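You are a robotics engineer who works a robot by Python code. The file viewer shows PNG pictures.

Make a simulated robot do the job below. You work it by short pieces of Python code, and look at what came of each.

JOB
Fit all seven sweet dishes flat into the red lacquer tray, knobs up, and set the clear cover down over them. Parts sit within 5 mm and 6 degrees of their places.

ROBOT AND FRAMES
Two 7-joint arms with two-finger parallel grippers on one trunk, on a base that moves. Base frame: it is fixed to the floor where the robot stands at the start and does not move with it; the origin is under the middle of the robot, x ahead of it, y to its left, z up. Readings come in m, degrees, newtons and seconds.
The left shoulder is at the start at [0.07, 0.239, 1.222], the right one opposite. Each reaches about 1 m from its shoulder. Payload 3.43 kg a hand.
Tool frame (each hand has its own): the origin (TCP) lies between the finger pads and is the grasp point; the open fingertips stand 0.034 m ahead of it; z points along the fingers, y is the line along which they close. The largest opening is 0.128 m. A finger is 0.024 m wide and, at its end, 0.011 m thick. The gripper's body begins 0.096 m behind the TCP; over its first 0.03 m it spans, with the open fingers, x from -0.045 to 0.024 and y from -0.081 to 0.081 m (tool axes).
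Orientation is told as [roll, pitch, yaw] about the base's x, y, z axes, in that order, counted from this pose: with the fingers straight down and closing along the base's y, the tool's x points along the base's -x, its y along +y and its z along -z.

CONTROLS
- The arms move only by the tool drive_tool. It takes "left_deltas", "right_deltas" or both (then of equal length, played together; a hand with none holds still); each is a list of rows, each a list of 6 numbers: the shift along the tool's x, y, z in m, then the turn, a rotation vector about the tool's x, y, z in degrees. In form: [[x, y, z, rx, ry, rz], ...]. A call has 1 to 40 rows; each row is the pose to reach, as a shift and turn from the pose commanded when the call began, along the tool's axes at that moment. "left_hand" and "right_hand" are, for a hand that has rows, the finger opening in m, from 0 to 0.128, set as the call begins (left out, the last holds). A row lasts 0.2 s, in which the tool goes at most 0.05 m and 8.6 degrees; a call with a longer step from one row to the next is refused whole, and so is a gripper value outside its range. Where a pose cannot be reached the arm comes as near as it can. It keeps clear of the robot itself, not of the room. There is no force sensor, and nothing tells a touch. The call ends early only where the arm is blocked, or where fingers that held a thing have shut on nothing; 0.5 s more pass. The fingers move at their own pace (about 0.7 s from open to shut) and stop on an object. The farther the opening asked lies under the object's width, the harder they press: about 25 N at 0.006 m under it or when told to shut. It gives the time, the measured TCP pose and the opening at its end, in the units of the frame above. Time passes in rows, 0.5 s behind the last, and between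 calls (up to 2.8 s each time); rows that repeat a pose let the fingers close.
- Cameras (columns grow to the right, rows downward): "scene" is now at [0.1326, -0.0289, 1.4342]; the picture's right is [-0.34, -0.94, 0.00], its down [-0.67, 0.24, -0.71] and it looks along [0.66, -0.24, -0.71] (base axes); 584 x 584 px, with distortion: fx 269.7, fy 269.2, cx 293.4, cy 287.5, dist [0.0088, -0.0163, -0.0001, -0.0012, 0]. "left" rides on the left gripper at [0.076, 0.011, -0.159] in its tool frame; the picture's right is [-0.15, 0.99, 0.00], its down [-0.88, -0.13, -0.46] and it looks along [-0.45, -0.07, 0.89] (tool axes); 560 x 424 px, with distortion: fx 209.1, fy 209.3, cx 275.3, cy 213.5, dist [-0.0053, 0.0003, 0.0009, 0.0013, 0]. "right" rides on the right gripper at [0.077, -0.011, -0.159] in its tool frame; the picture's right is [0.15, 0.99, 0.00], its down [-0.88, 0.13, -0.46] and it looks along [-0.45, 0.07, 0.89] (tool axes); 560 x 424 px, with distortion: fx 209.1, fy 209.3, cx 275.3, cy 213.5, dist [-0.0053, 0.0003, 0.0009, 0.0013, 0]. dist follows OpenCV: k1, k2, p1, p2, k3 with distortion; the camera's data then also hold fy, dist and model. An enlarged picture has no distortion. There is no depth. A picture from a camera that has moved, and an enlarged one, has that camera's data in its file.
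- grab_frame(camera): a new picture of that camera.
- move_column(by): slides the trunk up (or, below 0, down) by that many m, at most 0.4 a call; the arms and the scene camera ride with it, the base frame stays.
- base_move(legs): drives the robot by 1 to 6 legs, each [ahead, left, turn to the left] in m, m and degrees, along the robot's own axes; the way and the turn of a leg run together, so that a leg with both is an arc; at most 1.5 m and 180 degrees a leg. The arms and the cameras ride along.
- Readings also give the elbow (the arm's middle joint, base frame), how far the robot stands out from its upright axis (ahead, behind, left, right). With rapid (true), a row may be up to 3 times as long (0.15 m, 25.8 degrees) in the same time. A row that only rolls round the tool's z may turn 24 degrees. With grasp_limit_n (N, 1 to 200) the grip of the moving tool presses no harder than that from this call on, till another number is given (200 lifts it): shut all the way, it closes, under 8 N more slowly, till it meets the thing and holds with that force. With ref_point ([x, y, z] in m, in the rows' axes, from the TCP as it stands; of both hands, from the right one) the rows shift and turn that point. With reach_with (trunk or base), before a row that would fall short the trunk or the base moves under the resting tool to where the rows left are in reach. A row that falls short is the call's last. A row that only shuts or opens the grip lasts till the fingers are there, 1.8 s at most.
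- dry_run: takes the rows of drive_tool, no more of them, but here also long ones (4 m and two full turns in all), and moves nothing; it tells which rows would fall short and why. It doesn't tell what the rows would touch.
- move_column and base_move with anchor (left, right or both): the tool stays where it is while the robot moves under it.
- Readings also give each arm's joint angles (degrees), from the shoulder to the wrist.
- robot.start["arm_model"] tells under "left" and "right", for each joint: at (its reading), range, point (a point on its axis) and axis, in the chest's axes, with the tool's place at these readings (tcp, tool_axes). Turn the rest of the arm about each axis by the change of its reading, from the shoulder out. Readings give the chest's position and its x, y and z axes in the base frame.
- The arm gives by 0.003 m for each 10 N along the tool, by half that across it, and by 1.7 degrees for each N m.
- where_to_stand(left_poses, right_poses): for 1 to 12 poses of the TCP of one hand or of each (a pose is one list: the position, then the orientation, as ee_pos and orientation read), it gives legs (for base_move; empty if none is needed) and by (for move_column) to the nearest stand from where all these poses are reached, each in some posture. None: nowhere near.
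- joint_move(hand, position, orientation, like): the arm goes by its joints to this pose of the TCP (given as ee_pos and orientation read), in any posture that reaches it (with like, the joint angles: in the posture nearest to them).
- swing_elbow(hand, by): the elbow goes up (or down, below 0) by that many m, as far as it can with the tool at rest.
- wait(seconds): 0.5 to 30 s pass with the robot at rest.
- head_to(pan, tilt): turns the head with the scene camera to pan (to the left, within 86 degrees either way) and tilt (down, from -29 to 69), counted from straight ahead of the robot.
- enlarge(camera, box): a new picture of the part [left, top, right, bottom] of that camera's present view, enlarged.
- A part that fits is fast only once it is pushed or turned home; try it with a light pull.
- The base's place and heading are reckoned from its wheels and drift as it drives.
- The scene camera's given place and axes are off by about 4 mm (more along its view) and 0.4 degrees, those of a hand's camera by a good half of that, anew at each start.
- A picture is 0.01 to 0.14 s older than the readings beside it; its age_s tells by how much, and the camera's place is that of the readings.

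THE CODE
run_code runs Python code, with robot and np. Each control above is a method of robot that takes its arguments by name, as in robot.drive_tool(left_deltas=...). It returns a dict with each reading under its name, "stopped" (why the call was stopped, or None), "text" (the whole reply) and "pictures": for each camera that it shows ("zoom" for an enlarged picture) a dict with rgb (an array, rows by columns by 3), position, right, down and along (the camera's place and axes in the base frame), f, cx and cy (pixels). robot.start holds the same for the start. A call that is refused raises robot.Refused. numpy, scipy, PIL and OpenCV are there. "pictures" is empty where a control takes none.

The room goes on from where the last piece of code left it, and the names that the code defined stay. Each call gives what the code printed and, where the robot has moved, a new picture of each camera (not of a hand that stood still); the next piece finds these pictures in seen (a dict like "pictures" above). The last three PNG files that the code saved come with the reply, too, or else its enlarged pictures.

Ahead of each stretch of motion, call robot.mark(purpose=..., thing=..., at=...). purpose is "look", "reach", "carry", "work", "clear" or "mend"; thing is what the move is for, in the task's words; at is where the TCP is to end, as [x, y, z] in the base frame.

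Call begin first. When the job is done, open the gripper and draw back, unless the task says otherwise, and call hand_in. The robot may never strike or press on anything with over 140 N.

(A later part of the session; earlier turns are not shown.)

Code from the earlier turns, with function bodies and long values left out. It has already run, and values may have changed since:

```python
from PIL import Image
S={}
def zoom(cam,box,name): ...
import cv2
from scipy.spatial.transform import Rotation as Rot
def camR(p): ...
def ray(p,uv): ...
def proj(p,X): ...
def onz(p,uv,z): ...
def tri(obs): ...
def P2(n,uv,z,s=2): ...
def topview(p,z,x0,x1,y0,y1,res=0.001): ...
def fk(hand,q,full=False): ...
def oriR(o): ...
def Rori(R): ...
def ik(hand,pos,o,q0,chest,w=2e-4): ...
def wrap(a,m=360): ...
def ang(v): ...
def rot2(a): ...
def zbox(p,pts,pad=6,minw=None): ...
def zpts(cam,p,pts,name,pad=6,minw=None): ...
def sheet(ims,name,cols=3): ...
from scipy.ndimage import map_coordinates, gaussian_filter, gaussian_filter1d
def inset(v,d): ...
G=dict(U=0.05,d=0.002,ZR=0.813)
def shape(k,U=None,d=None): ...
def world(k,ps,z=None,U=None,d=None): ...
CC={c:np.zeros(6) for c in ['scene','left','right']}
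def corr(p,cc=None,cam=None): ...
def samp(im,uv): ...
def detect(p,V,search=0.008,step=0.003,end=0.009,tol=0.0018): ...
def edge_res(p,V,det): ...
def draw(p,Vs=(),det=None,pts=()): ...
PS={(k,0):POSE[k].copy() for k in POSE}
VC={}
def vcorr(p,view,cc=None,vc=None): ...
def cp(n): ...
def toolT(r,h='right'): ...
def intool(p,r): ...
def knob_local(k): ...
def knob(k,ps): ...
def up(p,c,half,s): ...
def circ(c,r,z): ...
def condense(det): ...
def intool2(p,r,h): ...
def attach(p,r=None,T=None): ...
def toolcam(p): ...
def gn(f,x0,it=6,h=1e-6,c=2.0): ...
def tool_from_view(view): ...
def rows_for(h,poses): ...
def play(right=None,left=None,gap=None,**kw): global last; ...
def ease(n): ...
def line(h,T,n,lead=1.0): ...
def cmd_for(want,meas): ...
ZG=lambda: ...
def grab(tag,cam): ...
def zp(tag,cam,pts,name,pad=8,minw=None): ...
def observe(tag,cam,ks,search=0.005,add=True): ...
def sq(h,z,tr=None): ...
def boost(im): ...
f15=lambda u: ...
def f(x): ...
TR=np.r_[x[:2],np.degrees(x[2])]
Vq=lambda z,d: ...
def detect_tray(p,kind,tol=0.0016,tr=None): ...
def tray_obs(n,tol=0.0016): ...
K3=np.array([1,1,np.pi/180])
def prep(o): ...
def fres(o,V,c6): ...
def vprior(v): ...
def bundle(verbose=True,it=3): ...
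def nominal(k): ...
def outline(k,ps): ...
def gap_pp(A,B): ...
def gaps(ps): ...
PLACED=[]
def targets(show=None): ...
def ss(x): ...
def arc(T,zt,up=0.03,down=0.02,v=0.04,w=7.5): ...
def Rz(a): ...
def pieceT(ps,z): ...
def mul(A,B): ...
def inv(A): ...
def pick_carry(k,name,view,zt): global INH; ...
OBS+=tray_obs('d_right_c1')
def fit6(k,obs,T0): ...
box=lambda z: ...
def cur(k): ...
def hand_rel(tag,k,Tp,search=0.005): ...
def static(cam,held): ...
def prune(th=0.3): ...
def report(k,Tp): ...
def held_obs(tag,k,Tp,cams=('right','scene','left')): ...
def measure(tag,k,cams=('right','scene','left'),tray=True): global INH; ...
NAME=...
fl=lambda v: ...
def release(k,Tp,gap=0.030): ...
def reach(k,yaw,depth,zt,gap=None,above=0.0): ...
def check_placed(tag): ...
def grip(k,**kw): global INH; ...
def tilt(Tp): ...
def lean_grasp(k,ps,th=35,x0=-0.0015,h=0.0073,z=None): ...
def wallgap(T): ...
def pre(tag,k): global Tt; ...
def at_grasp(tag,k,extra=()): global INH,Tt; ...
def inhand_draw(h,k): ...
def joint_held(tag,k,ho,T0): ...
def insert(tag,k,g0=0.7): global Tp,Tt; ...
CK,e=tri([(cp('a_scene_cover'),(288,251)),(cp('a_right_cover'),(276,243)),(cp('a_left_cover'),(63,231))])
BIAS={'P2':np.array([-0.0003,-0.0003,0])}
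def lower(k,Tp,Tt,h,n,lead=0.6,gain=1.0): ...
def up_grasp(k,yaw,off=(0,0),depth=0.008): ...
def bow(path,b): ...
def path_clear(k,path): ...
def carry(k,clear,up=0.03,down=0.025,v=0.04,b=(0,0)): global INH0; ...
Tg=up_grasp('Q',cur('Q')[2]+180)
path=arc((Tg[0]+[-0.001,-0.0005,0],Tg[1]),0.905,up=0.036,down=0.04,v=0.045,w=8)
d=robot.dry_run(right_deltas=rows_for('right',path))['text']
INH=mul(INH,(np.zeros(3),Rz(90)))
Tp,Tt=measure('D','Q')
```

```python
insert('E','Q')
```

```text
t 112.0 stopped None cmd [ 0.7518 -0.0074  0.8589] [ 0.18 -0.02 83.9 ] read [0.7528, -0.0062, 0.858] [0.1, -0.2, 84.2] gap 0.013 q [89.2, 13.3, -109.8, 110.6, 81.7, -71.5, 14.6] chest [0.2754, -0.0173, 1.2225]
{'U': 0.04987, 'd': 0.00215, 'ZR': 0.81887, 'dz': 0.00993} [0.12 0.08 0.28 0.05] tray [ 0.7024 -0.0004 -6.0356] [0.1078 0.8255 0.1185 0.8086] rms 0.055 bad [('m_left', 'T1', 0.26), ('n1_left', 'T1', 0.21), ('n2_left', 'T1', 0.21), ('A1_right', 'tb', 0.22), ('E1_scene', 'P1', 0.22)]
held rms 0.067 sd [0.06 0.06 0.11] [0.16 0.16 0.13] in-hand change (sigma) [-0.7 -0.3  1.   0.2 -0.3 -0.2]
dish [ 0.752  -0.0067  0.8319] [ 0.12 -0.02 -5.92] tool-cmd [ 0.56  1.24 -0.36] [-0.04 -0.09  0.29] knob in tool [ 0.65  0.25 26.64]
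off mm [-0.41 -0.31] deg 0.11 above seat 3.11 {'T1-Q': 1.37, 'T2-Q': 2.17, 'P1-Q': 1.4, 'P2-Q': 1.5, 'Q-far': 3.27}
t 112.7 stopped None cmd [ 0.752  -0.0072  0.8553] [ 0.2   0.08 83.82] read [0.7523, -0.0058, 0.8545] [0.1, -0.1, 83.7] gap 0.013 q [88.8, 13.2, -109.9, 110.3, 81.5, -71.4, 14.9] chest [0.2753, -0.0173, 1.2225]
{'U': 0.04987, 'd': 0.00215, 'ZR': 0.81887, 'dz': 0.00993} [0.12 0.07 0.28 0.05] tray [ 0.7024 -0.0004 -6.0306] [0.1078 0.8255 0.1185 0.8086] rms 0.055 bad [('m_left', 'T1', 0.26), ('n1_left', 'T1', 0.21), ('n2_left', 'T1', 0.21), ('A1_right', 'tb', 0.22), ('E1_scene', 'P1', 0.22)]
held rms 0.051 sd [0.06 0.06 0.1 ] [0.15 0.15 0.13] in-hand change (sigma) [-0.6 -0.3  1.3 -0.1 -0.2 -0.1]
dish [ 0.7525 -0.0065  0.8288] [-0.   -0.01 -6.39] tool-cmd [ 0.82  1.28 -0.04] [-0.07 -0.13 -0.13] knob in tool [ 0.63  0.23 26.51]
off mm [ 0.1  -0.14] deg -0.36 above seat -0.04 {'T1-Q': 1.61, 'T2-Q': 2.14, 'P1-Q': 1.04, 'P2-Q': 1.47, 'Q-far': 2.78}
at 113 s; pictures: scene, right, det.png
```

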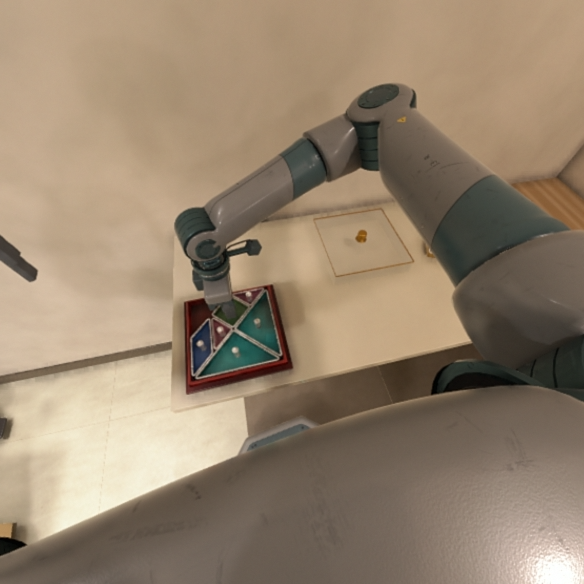

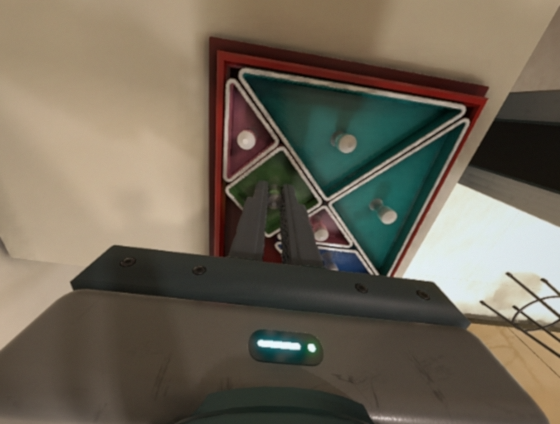

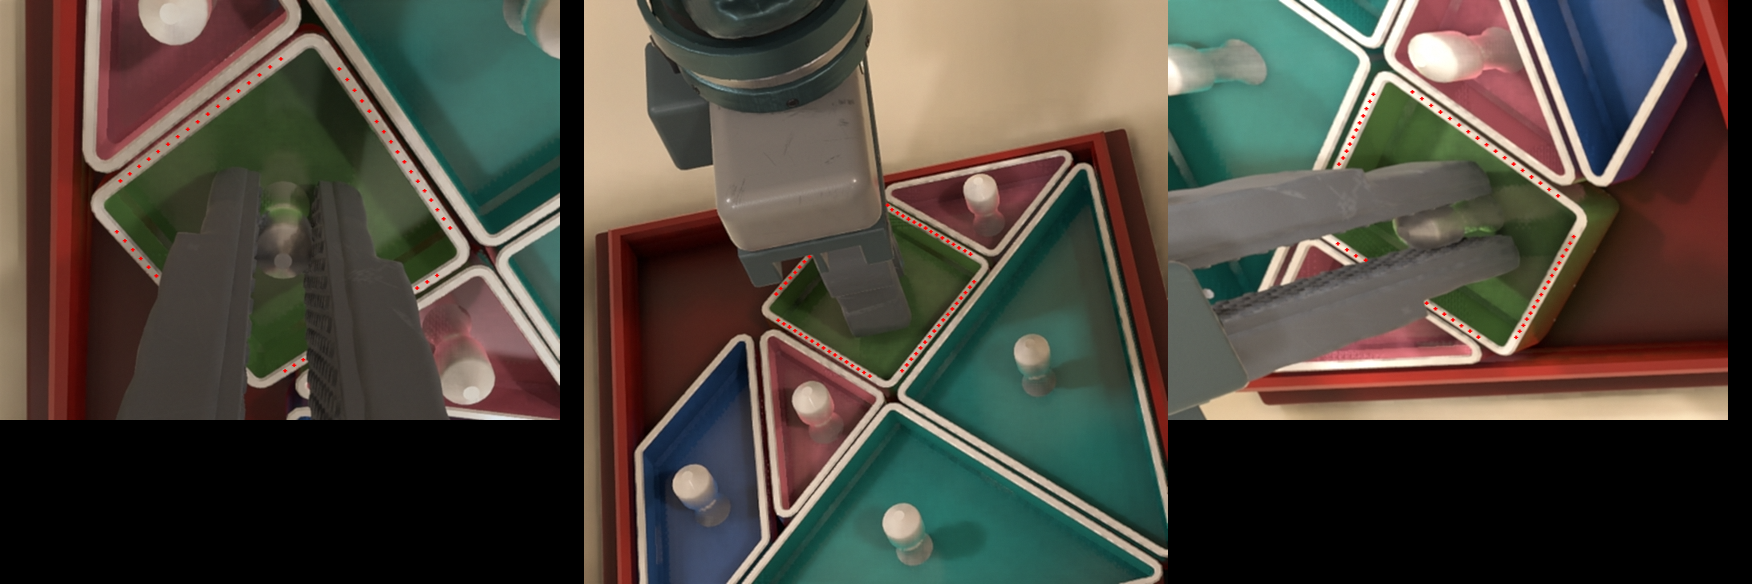

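```python
def Mg():
    kl=knob_local('M');return up_grasp('M',cur('M')[2]+45,off=rot2(cur('M')[2])@(-kl/np.linalg.norm(kl))*0.0035)
Tg=Mg();path=arc((Tg[0]+[-0.001,-0.001,0.033],Tg[1]),0.908,up=0.036,down=0.01,v=0.046,w=8)
d=robot.dry_run(right_deltas=rows_for('right',path))['text'];assert 'every row' in d,d
assert all(T[0][2]-0.034>0.858 for T in path if -0.55<T[0][1]<-0.03)
release('Q',Tp,gap=0.0215)
robot.mark(purpose='reach',thing=NAME['M'],at=fl(Tg[0]))
play(right=path)
pre('F','M');Tg=Mg();print((Tt[0]-Tg[0])*1000)
play(right=line('right',cmd_for(Tg,Tt),6,0.2))
kl=at_grasp('H','M')
```

```text
t 113.5 stopped None cmd [ 0.752  -0.0072  0.8553] [ 0.2   0.08 83.82] read [0.7522, -0.0065, 0.8535] [0.2, -0.1, 83.7] gap 0.0211 q [88.8, 13.2, -109.9, 110.3, 81.5, -71.4, 14.8] chest [0.2753, -0.0173, 1.2225]
t 120.2 stopped None cmd [ 0.761  -0.6365  0.8779] [  0.     0.   103.49] read [0.7631, -0.6367, 0.8764] [-0.2, 0.0, 103.4] gap 0.0211 q [99.4, 80.3, -117.9, 94.1, 90.2, -70.9, -90.3] chest [0.2754, -0.0202, 1.2217]
{'U': 0.04989, 'd': 0.00216, 'ZR': 0.81885, 'dz': 0.00992} [0.11 0.07 0.28 0.05] tray [ 0.7024 -0.0005 -6.0283] [0.1078 0.8255 0.1185 0.8086] rms 0.055 bad [('m_left', 'T1', 0.26), ('n1_left', 'T1', 0.21), ('n2_left', 'T1', 0.21), ('A1_right', 'tb', 0.22), ('E1_scene', 'P1', 0.22)]
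{'U': 0.04989, 'd': 0.00216, 'ZR': 0.81885, 'dz': 0.00992} [0.11 0.07 0.28 0.05] tray [ 0.7024 -0.0005 -6.0283] [0.1078 0.8255 0.1185 0.8086] rms 0.055 bad [('m_left', 'T1', 0.26), ('n1_left', 'T1', 0.21), ('n2_left', 'T1', 0.21), ('A1_right', 'tb', 0.22), ('E1_scene', 'P1', 0.22)]
{'T1': [-0.54, -0.29, 0.14], 'T2': [-0.42, -0.14, -0.29], 'P1': [0.46, -0.47, 0.06], 'P2': [-0.5, -1.17, 0.08], 'L': [0.27, -0.28, 0.03], 'Q': [0.32, -0.76, -0.33]}
tool-cmd [ 1.93  0.5  -1.26] [-0.21 -0.07 -0.07]
[ 0.8772 -0.3702 31.7509]
t 121.8 stopped None cmd [ 0.7602 -0.6361  0.8461] [  0.21   0.07 103.55] read [0.7614, -0.6353, 0.8459] [-0.2, 0.0, 103.4] gap 0.0211 q [95.5, 79.2, -118.6, 92.9, 89.8, -66.4, -90.1] chest [0.2755, -0.0202, 1.2217]
{'U': 0.04989, 'd': 0.00216, 'ZR': 0.81887, 'dz': 0.00992} [0.11 0.07 0.28 0.05] tray [ 0.7024 -0.0005 -6.0279] [0.1078 0.8255 0.1185 0.8086] rms 0.055 bad [('m_left', 'T1', 0.26), ('n1_left', 'T1', 0.21), ('n2_left', 'T1', 0.21), ('A1_right', 'tb', 0.22), ('E1_scene', 'P1', 0.22)]
{'U': 0.04989, 'd': 0.00216, 'ZR': 0.81887, 'dz': 0.00992} [0.11 0.07 0.28 0.05] tray [ 0.7024 -0.0005 -6.0279] [0.1078 0.8255 0.1185 0.8086] rms 0.055 bad [('m_left', 'T1', 0.26), ('n1_left', 'T1', 0.21), ('n2_left', 'T1', 0.21), ('A1_right', 'tb', 0.22), ('E1_scene', 'P1', 0.22)]
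knob head in tool [array([-2.7, -0.4, 23.7]), array([-2.7, -0.5, 12.7])]
at 122 s; pictures: scene, right, det.png
```

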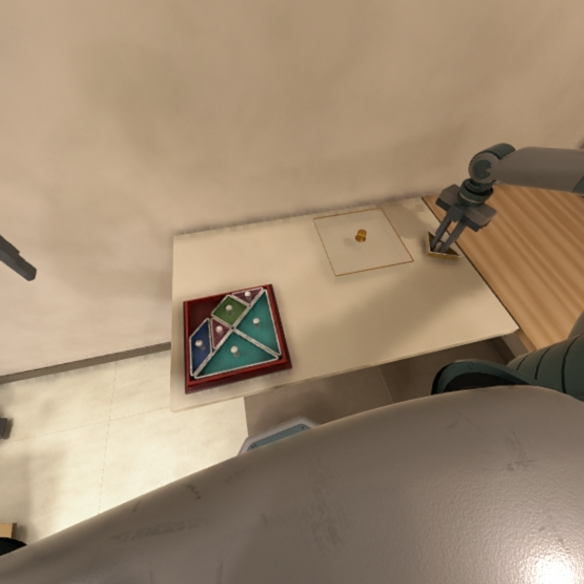

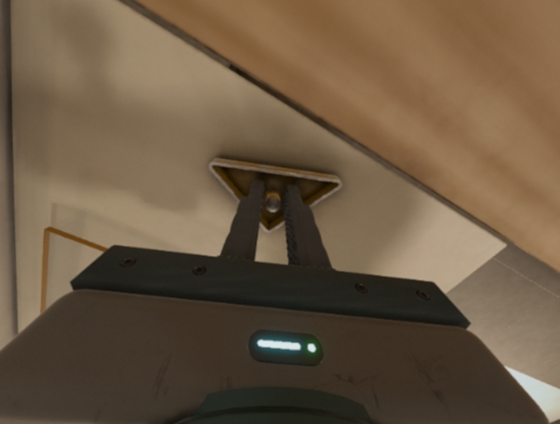

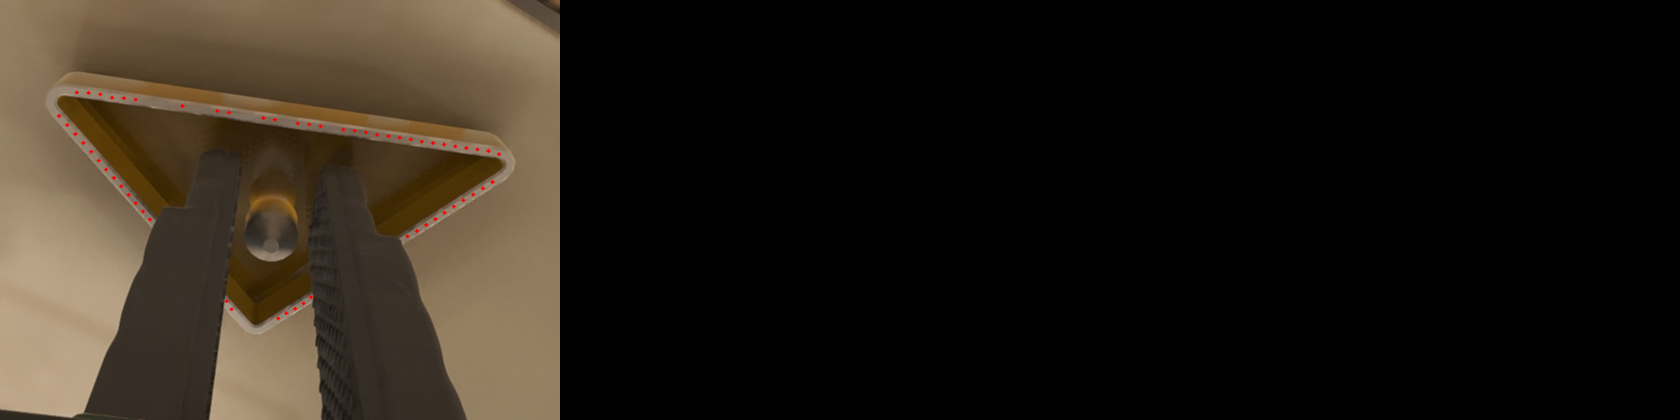

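```python
CV=np.r_[CK[:2],-7.0]
for i,X in enumerate(sq(0.085,0.83,CV)): zp('F','scene',[X],f'v{i}')
zp('F','scene',[CK],'vk');zp('H','right',[sq(0.11,0.83,CV)[1]],'v1',minw=130)
grip('M');carry('M',0.866,up=0.055,v=0.042,b=(-0.03,0))
Tp,Tt=measure('I','M');report('M',Tp)
```

```text
t 122.8 stopped None cmd [ 0.7602 -0.6361  0.8461] [  0.21   0.07 103.55] read [0.7613, -0.6355, 0.8457] [-0.1, 0.0, 103.4] gap 0.013 q [95.4, 79.1, -118.6, 92.8, 89.8, -66.4, -90.2] chest [0.2754, -0.0201, 1.2217]
{'M-far': 1.47, 'M-left': 1.47, 'M-Q': 1.71, 'M-L': 1.59}
40 0.01492293904290809 every row is in reach
t 131.6 stopped None cmd [0.7774 0.0599 0.881 ] [-0.22  0.02 38.9 ] read [0.778, 0.0622, 0.8812] [-0.2, 0.0, 39.1] gap 0.013 q [90.2, 5.0, -106.0, 99.8, 87.1, -74.2, 56.1] chest [0.2765, -0.0164, 1.2189]
{'U': 0.04989, 'd': 0.00215, 'ZR': 0.81884, 'dz': 0.00992} [0.11 0.07 0.28 0.05] tray [ 0.7024 -0.0004 -6.0222] [0.1078 0.8254 0.1185 0.8085] rms 0.055 bad [('m_left', 'T1', 0.26), ('n1_left', 'T1', 0.21), ('n2_left', 'T1', 0.21), ('A1_right', 'tb', 0.22), ('E1_scene', 'P1', 0.23), ('I_left', 'T1', 0.2)]
held rms 0.089 sd [0.09 0.07 0.12] [0.17 0.17 0.09] in-hand change (sigma) [-0.3  0.3  0.1  0.1 -0.7  0.1]
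dish [0.7761 0.0599 0.8549] [ 0.17 -0.13 -5.79] tool-cmd [1.1  1.72 0.06] [ 0.11 -0.08  0.18] knob in tool [-2.69  0.23 26.13]
off mm [0.23 0.92] deg 0.24 above seat 26.13 {'L-M': 2.1, 'Q-M': 2.5, 'M-far': 1.1, 'M-left': 0.41}
at 132 s; pictures: scene, right, det.png
```

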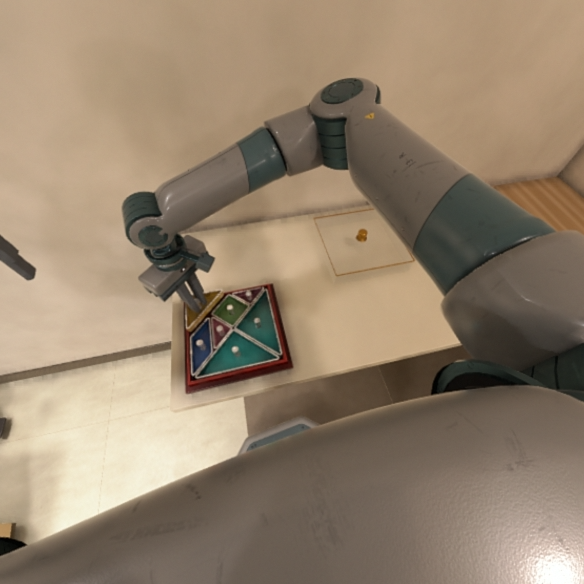

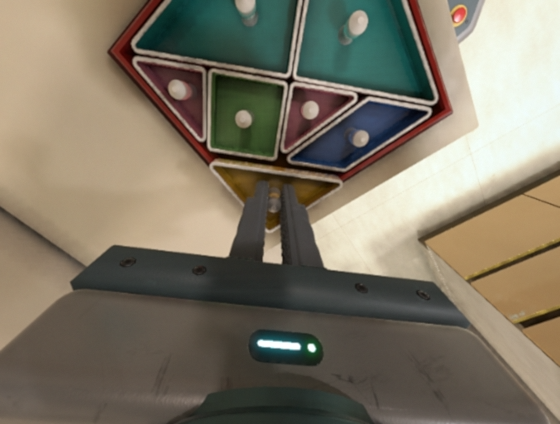

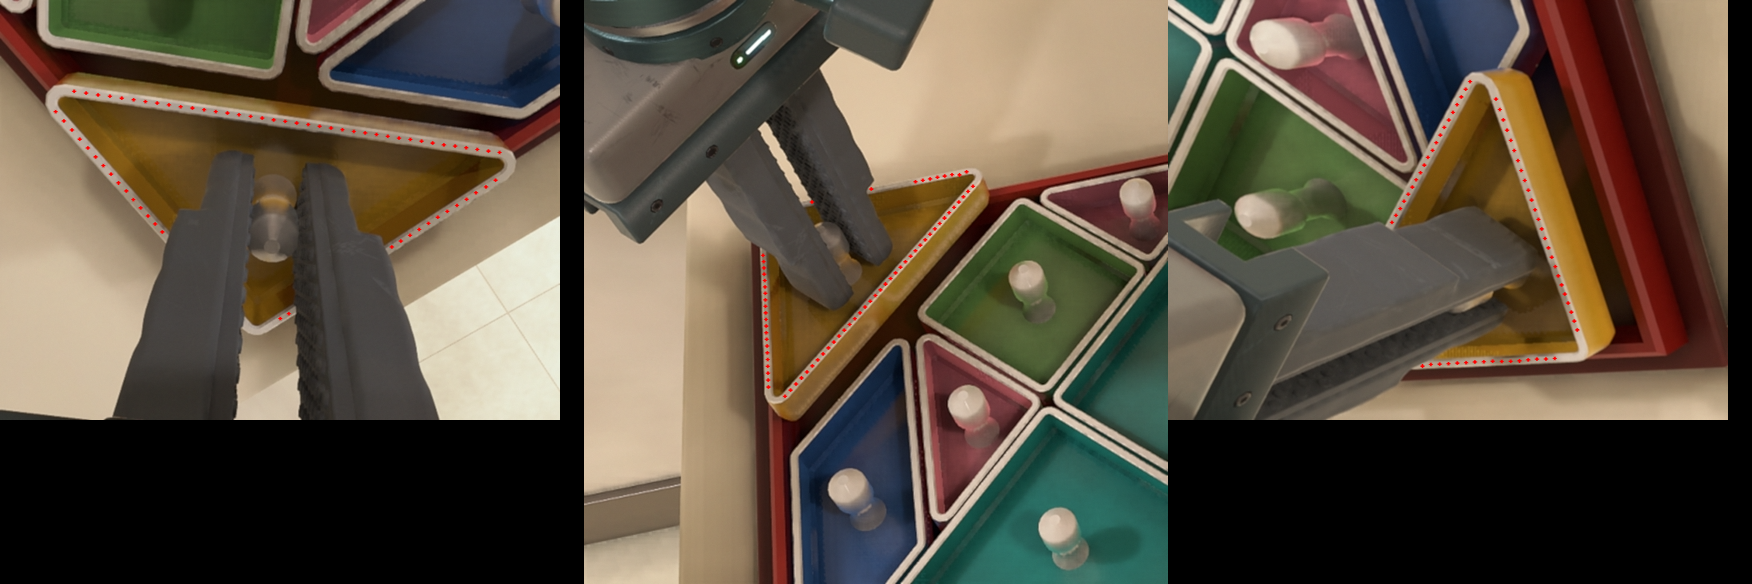

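```python
insert('J','M')
sheet([S[f'F_scene_v{i}']['rgb'] for i in range(4)],'cov',2)
sheet([S['F_scene_vk']['rgb'],S['H_right_v1']['rgb']],'cov2',2)
```

```text
t 133.3 stopped None cmd [0.7773 0.0594 0.8588] [-0.23  0.17 38.73] read [0.7778, 0.0613, 0.8561] [-0.1, 0.1, 38.7] gap 0.013 q [88.1, 4.7, -107.2, 98.9, 85.0, -73.2, 56.5] chest [0.2765, -0.0164, 1.2189]
{'U': 0.04987, 'd': 0.00214, 'ZR': 0.8188, 'dz': 0.00992} [0.11 0.07 0.27 0.05] tray [ 0.7024 -0.0004 -6.0206] [0.1078 0.8254 0.1185 0.8085] rms 0.056 bad [('m_left', 'T1', 0.27), ('n1_left', 'T1', 0.21), ('n2_left', 'T1', 0.21), ('A1_right', 'tb', 0.22), ('E1_scene', 'P1', 0.23), ('J1_right', 'to', 0.23)]
held rms 0.128 sd [0.09 0.08 0.12] [0.17 0.18 0.1 ] in-hand change (sigma) [-0.   0.4 -0.2  0.3 -1.1  0. ]
dish [0.7757 0.0596 0.8315] [ 0.2  -0.11 -6.3 ] tool-cmd [ 0.71  1.95 -1.07] [ 0.2  -0.14 -0.12] knob in tool [-2.79  0.17 26.25]
off mm [-0.18  0.64] deg -0.28 above seat 2.77 {'L-M': 1.89, 'Q-M': 1.96, 'M-far': 1.58, 'M-left': 0.59}
t 134.1 stopped None cmd [0.7775 0.059  0.8556] [-0.28  0.35 38.95] read [0.7778, 0.0613, 0.8551] [-0.2, 0.5, 39.1] gap 0.013 q [88.0, 4.4, -107.4, 98.4, 85.3, -73.5, 55.8] chest [0.2766, -0.0164, 1.2189]
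{'U': 0.04985, 'd': 0.00213, 'ZR': 0.81877, 'dz': 0.00992} [0.11 0.07 0.27 0.05] tray [ 0.7024 -0.0004 -6.0203] [0.1078 0.8254 0.1185 0.8084] rms 0.056 bad [('m_left', 'T1', 0.27), ('n1_left', 'T1', 0.21), ('n2_left', 'T1', 0.21), ('A1_right', 'tb', 0.22), ('E1_scene', 'P1', 0.23), ('J1_right', 'to', 0.22), ('J2_left', 'T1', 0.22)]
held rms 0.077 sd [0.08 0.07 0.12] [0.17 0.17 0.09] in-hand change (sigma) [-0.2  0.5 -0.3 -0.2 -0.8  0. ]
dish [0.7754 0.0586 0.8293] [-0.46  0.1  -5.83] tool-cmd [ 0.41  1.61 -0.04] [-0.01  0.17  0.13] knob in tool [-2.75  0.22 26.28]
off mm [-0.49 -0.54] deg 0.19 above seat 0.56 {'L-M': 0.65, 'Q-M': 1.02, 'M-far': 1.71, 'M-left': 1.96}
at 134 s; pictures: scene, right, det.png, cov.png, cov2.png
```

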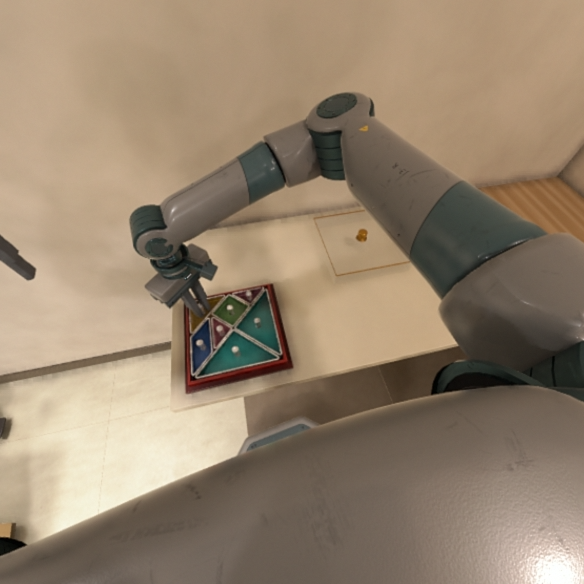

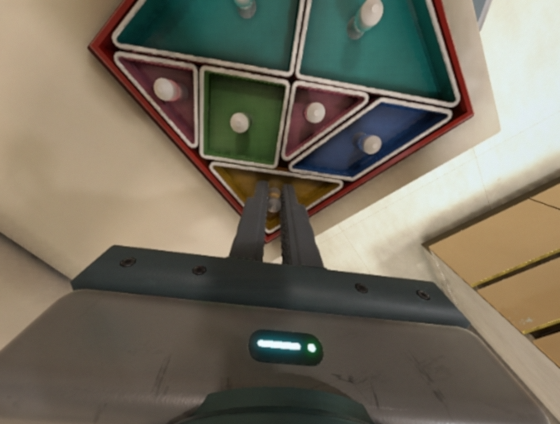

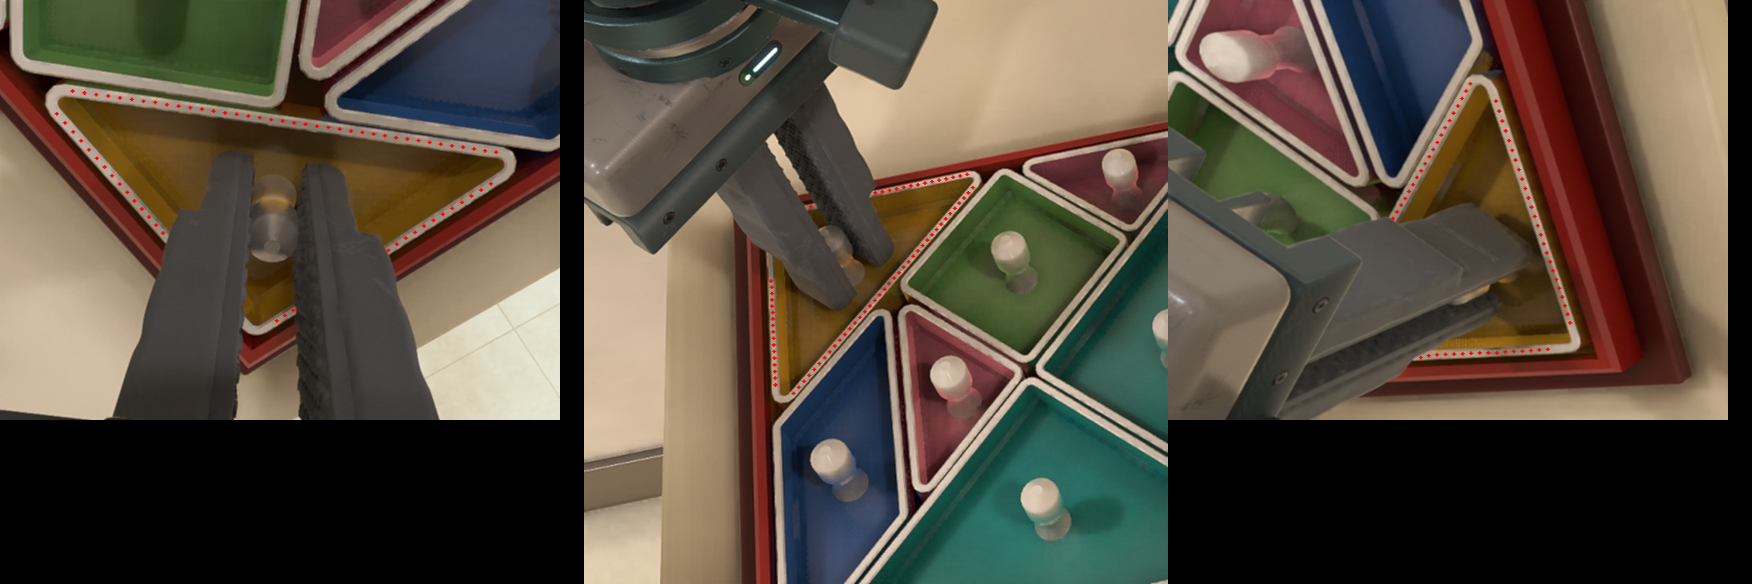

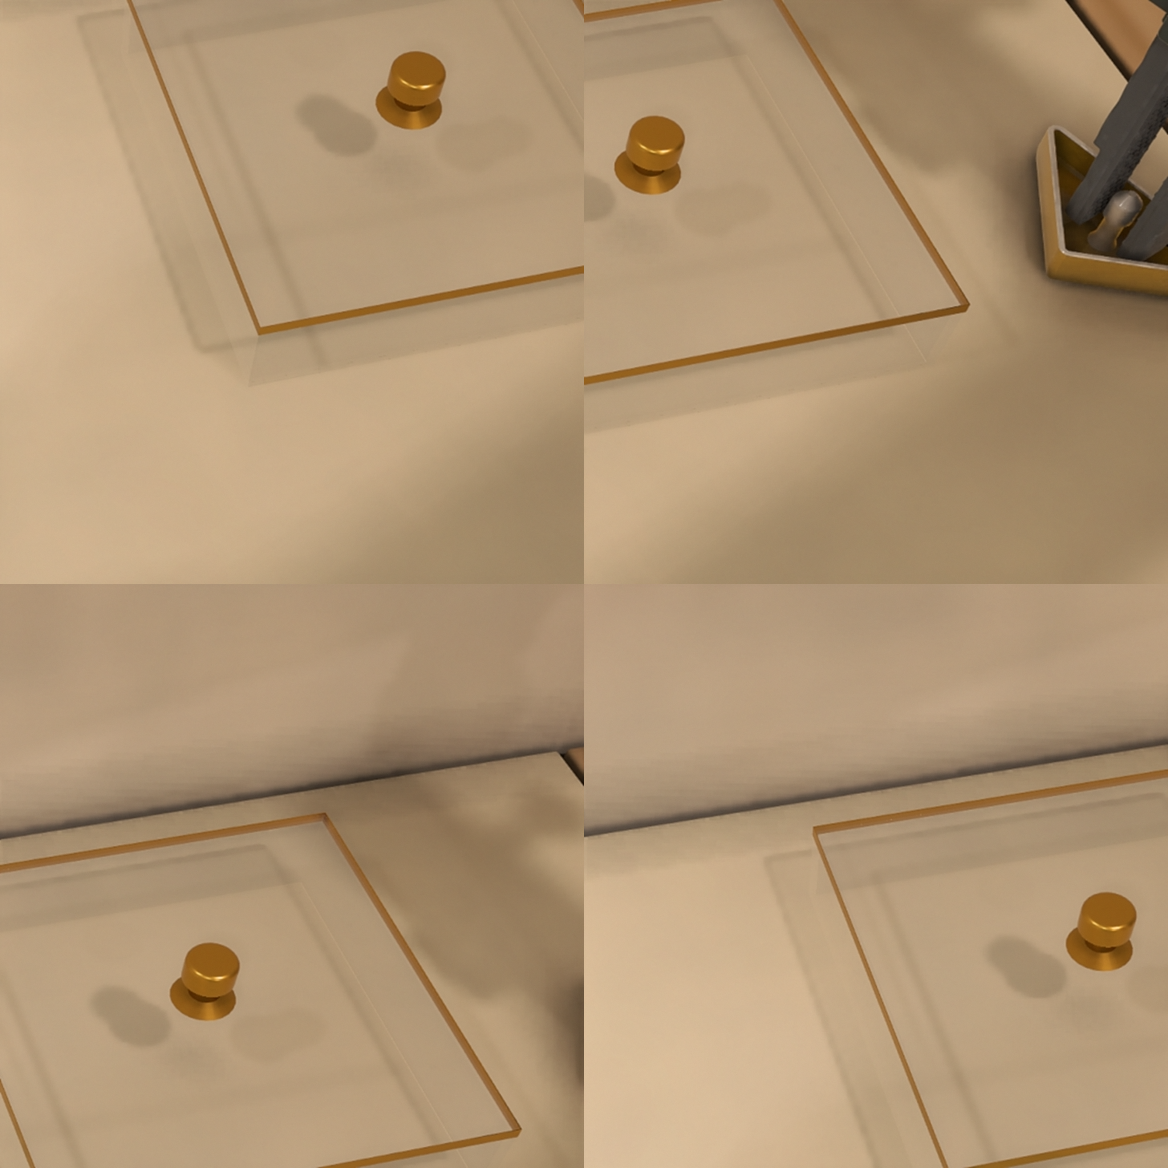

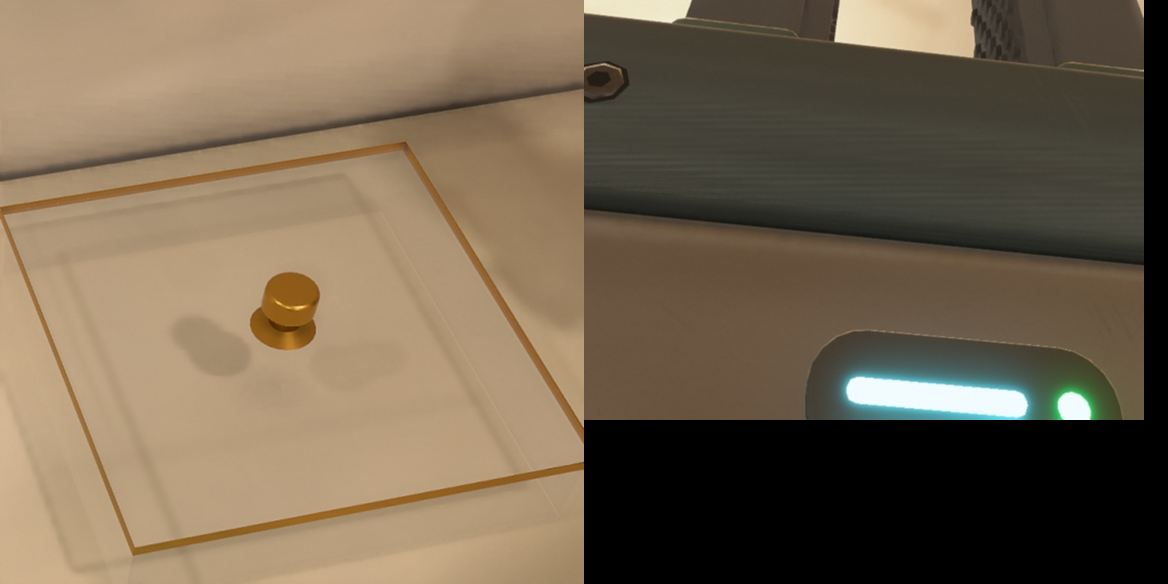

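```python
def detect_gold(p,V,tol=0.004):
    rgb=gaussian_filter(p['rgb'].astype(float),(.6,.6,0));H,W=rgb.shape[:2];o=np.array(p['position']);out=[]
    for i in range(4):
        a,b=V[i],V[(i+1)%4];Ln=np.linalg.norm(b-a);e=(b-a)/Ln
        for t in np.arange(0.012,Ln-0.012,0.003):
            X=a+e*t;r=X-o
            if r@camR(p)[:,2]<0.03: continue
            n=np.cross(e,r);n/=np.linalg.norm(n);ts=np.arange(-tol-0.004,tol+0.00401,0.0001);uv=proj(p,X+n*ts[:,None])
            if uv.min()<1 or uv[:,0].max()>W-2 or uv[:,1].max()>H-2: continue
            R_,G_,B_=[samp(rgb[...,c],uv) for c in range(3)]
            s=(G_-B_)/(G_+B_+10)*(R_>G_*1.05);m=np.abs(ts)<=tol;j=np.where(m)[0][s[m].argmax()]
            l,h=s[max(j-45,0):j].min(),s[j:j+45].min()
            if s[j]-max(l,h)<0.09: continue
            a_=j
            while a_>0 and s[a_]>(s[j]+l)/2: a_-=1
            b_=j
            while b_<len(s)-1 and s[b_]>(s[j]+h)/2: b_+=1
            if b_-a_>55: continue
            c=(a_+b_)/2;out.append((i,np.interp(c,np.arange(len(ts)),uv[:,0]),np.interp(c,np.arange(len(ts)),uv[:,1]),(b_-a_)/10))
    return np.array(out).reshape(-1,4)
HC,ZC=0.1135,0.839
def cov_obs(names,V,tol=0.004):
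    out=[];ims=[]
    for n in names:
        det=detect_gold(cp(n),V,tol);o=dict(view='_'.join(n.split('_')[:2]),p=S[n],det=det,cd=condense(det));im=S[n]['rgb'].copy()
        for r in det: cv2.circle(im,(int(r[1]*16),int(r[2]*16)),20,(0,0,255),-1,cv2.LINE_AA,4)
        ims.append(im)
        if len(o['cd']): out.append(o)
    return out,ims
CO,ims=cov_obs([f'F_scene_v{i}' for i in range(4)]+['a_scene_cover','a_right_cover','a_left_cover','t_right_cover','C_right_covc'],sq(HC,ZC,CV))
f=lambda x:np.concatenate([fres(o,sq(x[3],x[4],x[:3]/K3),CC[o['p']['cam']]+VC[o['view']])/2 for o in CO])
x,sd=gn(f,np.r_[CV*K3,HC,ZC]);CV=x[:3]/K3;HC,ZC=x[3:];print(CV,HC,ZC,sd*1000,np.sqrt((f(x)**2).mean())*.24)
CK,e=tri([(cp('a_scene_cover'),(288,251)),(cp('a_right_cover'),(276,243)),(cp('a_left_cover'),(63,231))]);print(CK)
ims[0]=draw(cp('t_right_cknob'),[circ(CV,.013,0.866),circ(CV,.013,0.855),circ(CV,.015,0.841)])
ims[1]=draw(cp('F_scene_v0'),[sq(HC-.0005,0.7985,CV)])
sheet(ims,'cov',3)
```

```text
[ 0.8488 -0.4143 -6.7726] 0.11209138171840882 0.843133702825622 [0.0775 0.0831 0.7525 0.0482 0.0929] 0.2058502386711768
[ 0.8488 -0.4138  0.8684]
at 134 s; pictures: cov.png
```

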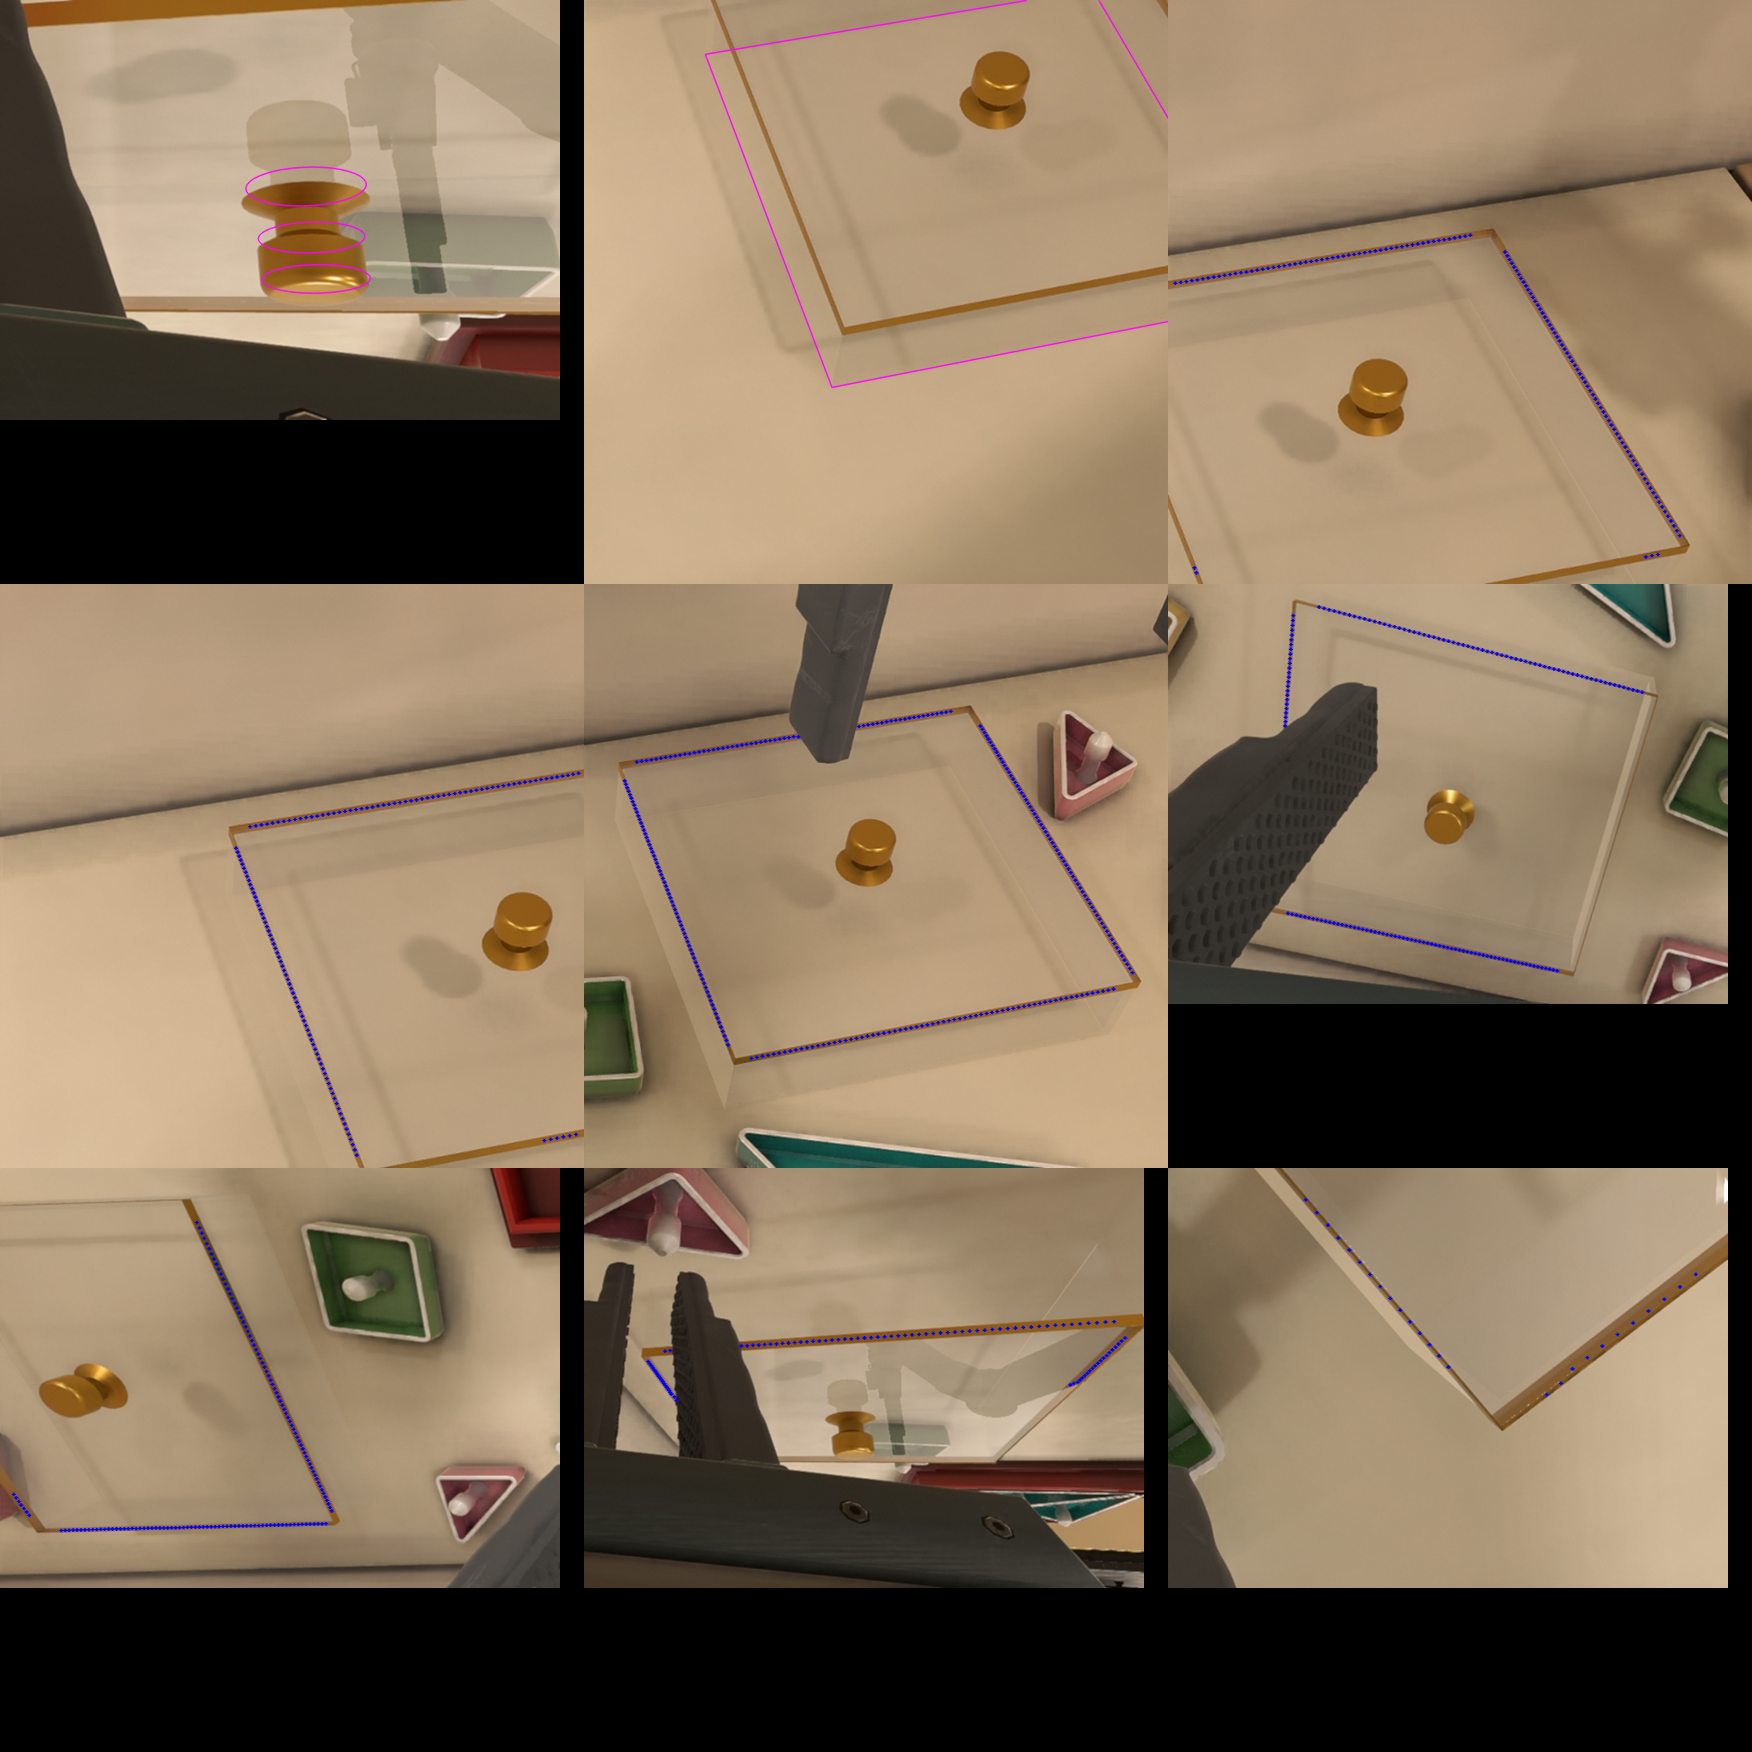

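```python
Tg=(np.r_[CV[:2],ZC+0.002+0.0022+0.034],oriR([0,0,38.5]))
path=arc((Tg[0]+[-0.001,-0.0005,0.042],Tg[1]),0.93,up=0.036,down=0,v=0.046,w=8)
d=robot.dry_run(right_deltas=rows_for('right',path))['text'];assert 'every row' in d,d
release('M',Tp,gap=0.0215)
robot.mark(purpose='reach',thing='clear cover',at=fl(Tg[0]))
play(right=path)
check_placed('K')
def flatness(tag,cams=('scene','left')):
    for k in PLACED:
        ob=[o for o in OBS if o['k']==k and o['view'] in [f'{tag}_{c}' for c in cams]]
        T=fit6(k,ob,pieceT(PS[k,1],G['ZR']+G['dz']));print(k,((T[0]-np.r_[nominal(k)[:2],G['ZR']+G['dz']])*1000).round(1),(Rot.from_matrix(T[1]).as_euler('xyz',degrees=True)-[0,0,TR[2]]).round(1))
flatness('K')
def tool_vs_cover(tag):
    grab(tag,'right');view=tag+'_right';VC[view]=np.zeros(6)
    for i,X in enumerate(sq(0.07,ZC,CV)): zp(tag,'right',[X+[.045,.045,0],X-[.045,.045,0],X+[.045,-.045,0],X-[.045,-.045,0]],f'v{i}',pad=0)
    ob,ims=cov_obs([f'{view}_v{i}' for i in range(4)],sq(HC,ZC,CV))
    f=lambda x:np.concatenate([fres(o,sq(HC,ZC,CV),CC['right']+x)/2 for o in ob]+[x/vprior(view)])
    VC[view],sd=gn(f,np.zeros(6));print('rms',np.sqrt((f(VC[view])**2).mean())*.24);return tool_from_view(view),ims
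Tt,ims=tool_vs_cover('K');print((Tt[0]-Tg[0])*1000,Rori(Tt[1]))
sheet(ims+[zp('K','scene',sq(.12,.82),'all')['rgb'],zp('K','left',sq(.12,.82),'all')['rgb']],'det',3)
```

```text
t 134.6 stopped None cmd [0.7775 0.059  0.8556] [-0.28  0.35 38.95] read [0.7783, 0.0613, 0.8552] [-0.4, 0.6, 39.2] gap 0.022 q [88.0, 4.4, -107.4, 98.3, 85.3, -73.5, 55.6] chest [0.2765, -0.0164, 1.219]
t 139.4 stopped None cmd [ 0.8478 -0.4148  0.9233] [ 0.   0.  38.5] read [0.8475, -0.4152, 0.9229] [-0.1, 0.0, 38.5] gap 0.022 q [97.9, 59.7, -110.2, 103.7, 90.4, -75.9, 4.6] chest [0.2751, -0.02, 1.2186]
{'U': 0.04984, 'd': 0.00212, 'ZR': 0.81877, 'dz': 0.00991} [0.1  0.07 0.27 0.05] tray [ 0.7024 -0.0004 -6.0194] [0.1078 0.8254 0.1185 0.8084] rms 0.056 bad [('m_left', 'T1', 0.27), ('n1_left', 'T1', 0.21), ('n2_left', 'T1', 0.21), ('A1_right', 'tb', 0.22), ('E1_scene', 'P1', 0.23), ('I_left', 'T1', 0.2), ('J1_right', 'to', 0.23), ('J2_left', 'T1', 0.2)]
{'U': 0.04984, 'd': 0.00212, 'ZR': 0.81877, 'dz': 0.00991} [0.1  0.07 0.27 0.05] tray [ 0.7024 -0.0004 -6.0194] [0.1078 0.8254 0.1185 0.8084] rms 0.056 bad [('m_left', 'T1', 0.27), ('n1_left', 'T1', 0.21), ('n2_left', 'T1', 0.21), ('A1_right', 'tb', 0.22), ('E1_scene', 'P1', 0.23), ('I_left', 'T1', 0.2), ('J1_right', 'to', 0.23), ('J2_left', 'T1', 0.2)]
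{'T1': [-0.56, -0.31, 0.13], 'T2': [-0.44, -0.15, -0.29], 'P1': [0.44, -0.46, 0.07], 'P2': [-0.5, -1.13, 0.07], 'L': [0.24, -0.21, -0.01], 'Q': [0.29, -0.76, -0.33], 'M': [-0.35, -0.55, 0.15]}
rms 0.040815664757889905
T1 [-0.7 -0.3 -0. ] [0.1 0.  0.1]
rms 0.04754750683242542
T2 [-0.5 -0.1  0. ] [ 0.  -0.  -0.3]
rms 0.02224438836355703
P1 [ 0.4 -0.3  0.1] [0.1 0.  0.1]
rms 0.031489771281233904
P2 [-0.5 -1.1  0.1] [ 0.1 -0.   0.1]
rms 0.06547331833403731
L [ 0.2 -0.2 -0. ] [ 0.2 -0.1 -0.1]
rms 0.01882888216229349
Q [ 0.4 -0.8 -0.1] [-0.1 -0.  -0.3]
rms 0.015182801254768927
M [-0.3 -0.6  0. ] [-0.1  0.2  0.1]
rms 0.08194043075818472
[-1.6002 -0.4621 41.4098] [-0.0351  0.0079 38.5551]
at 139 s; pictures: scene, right, det.png
```

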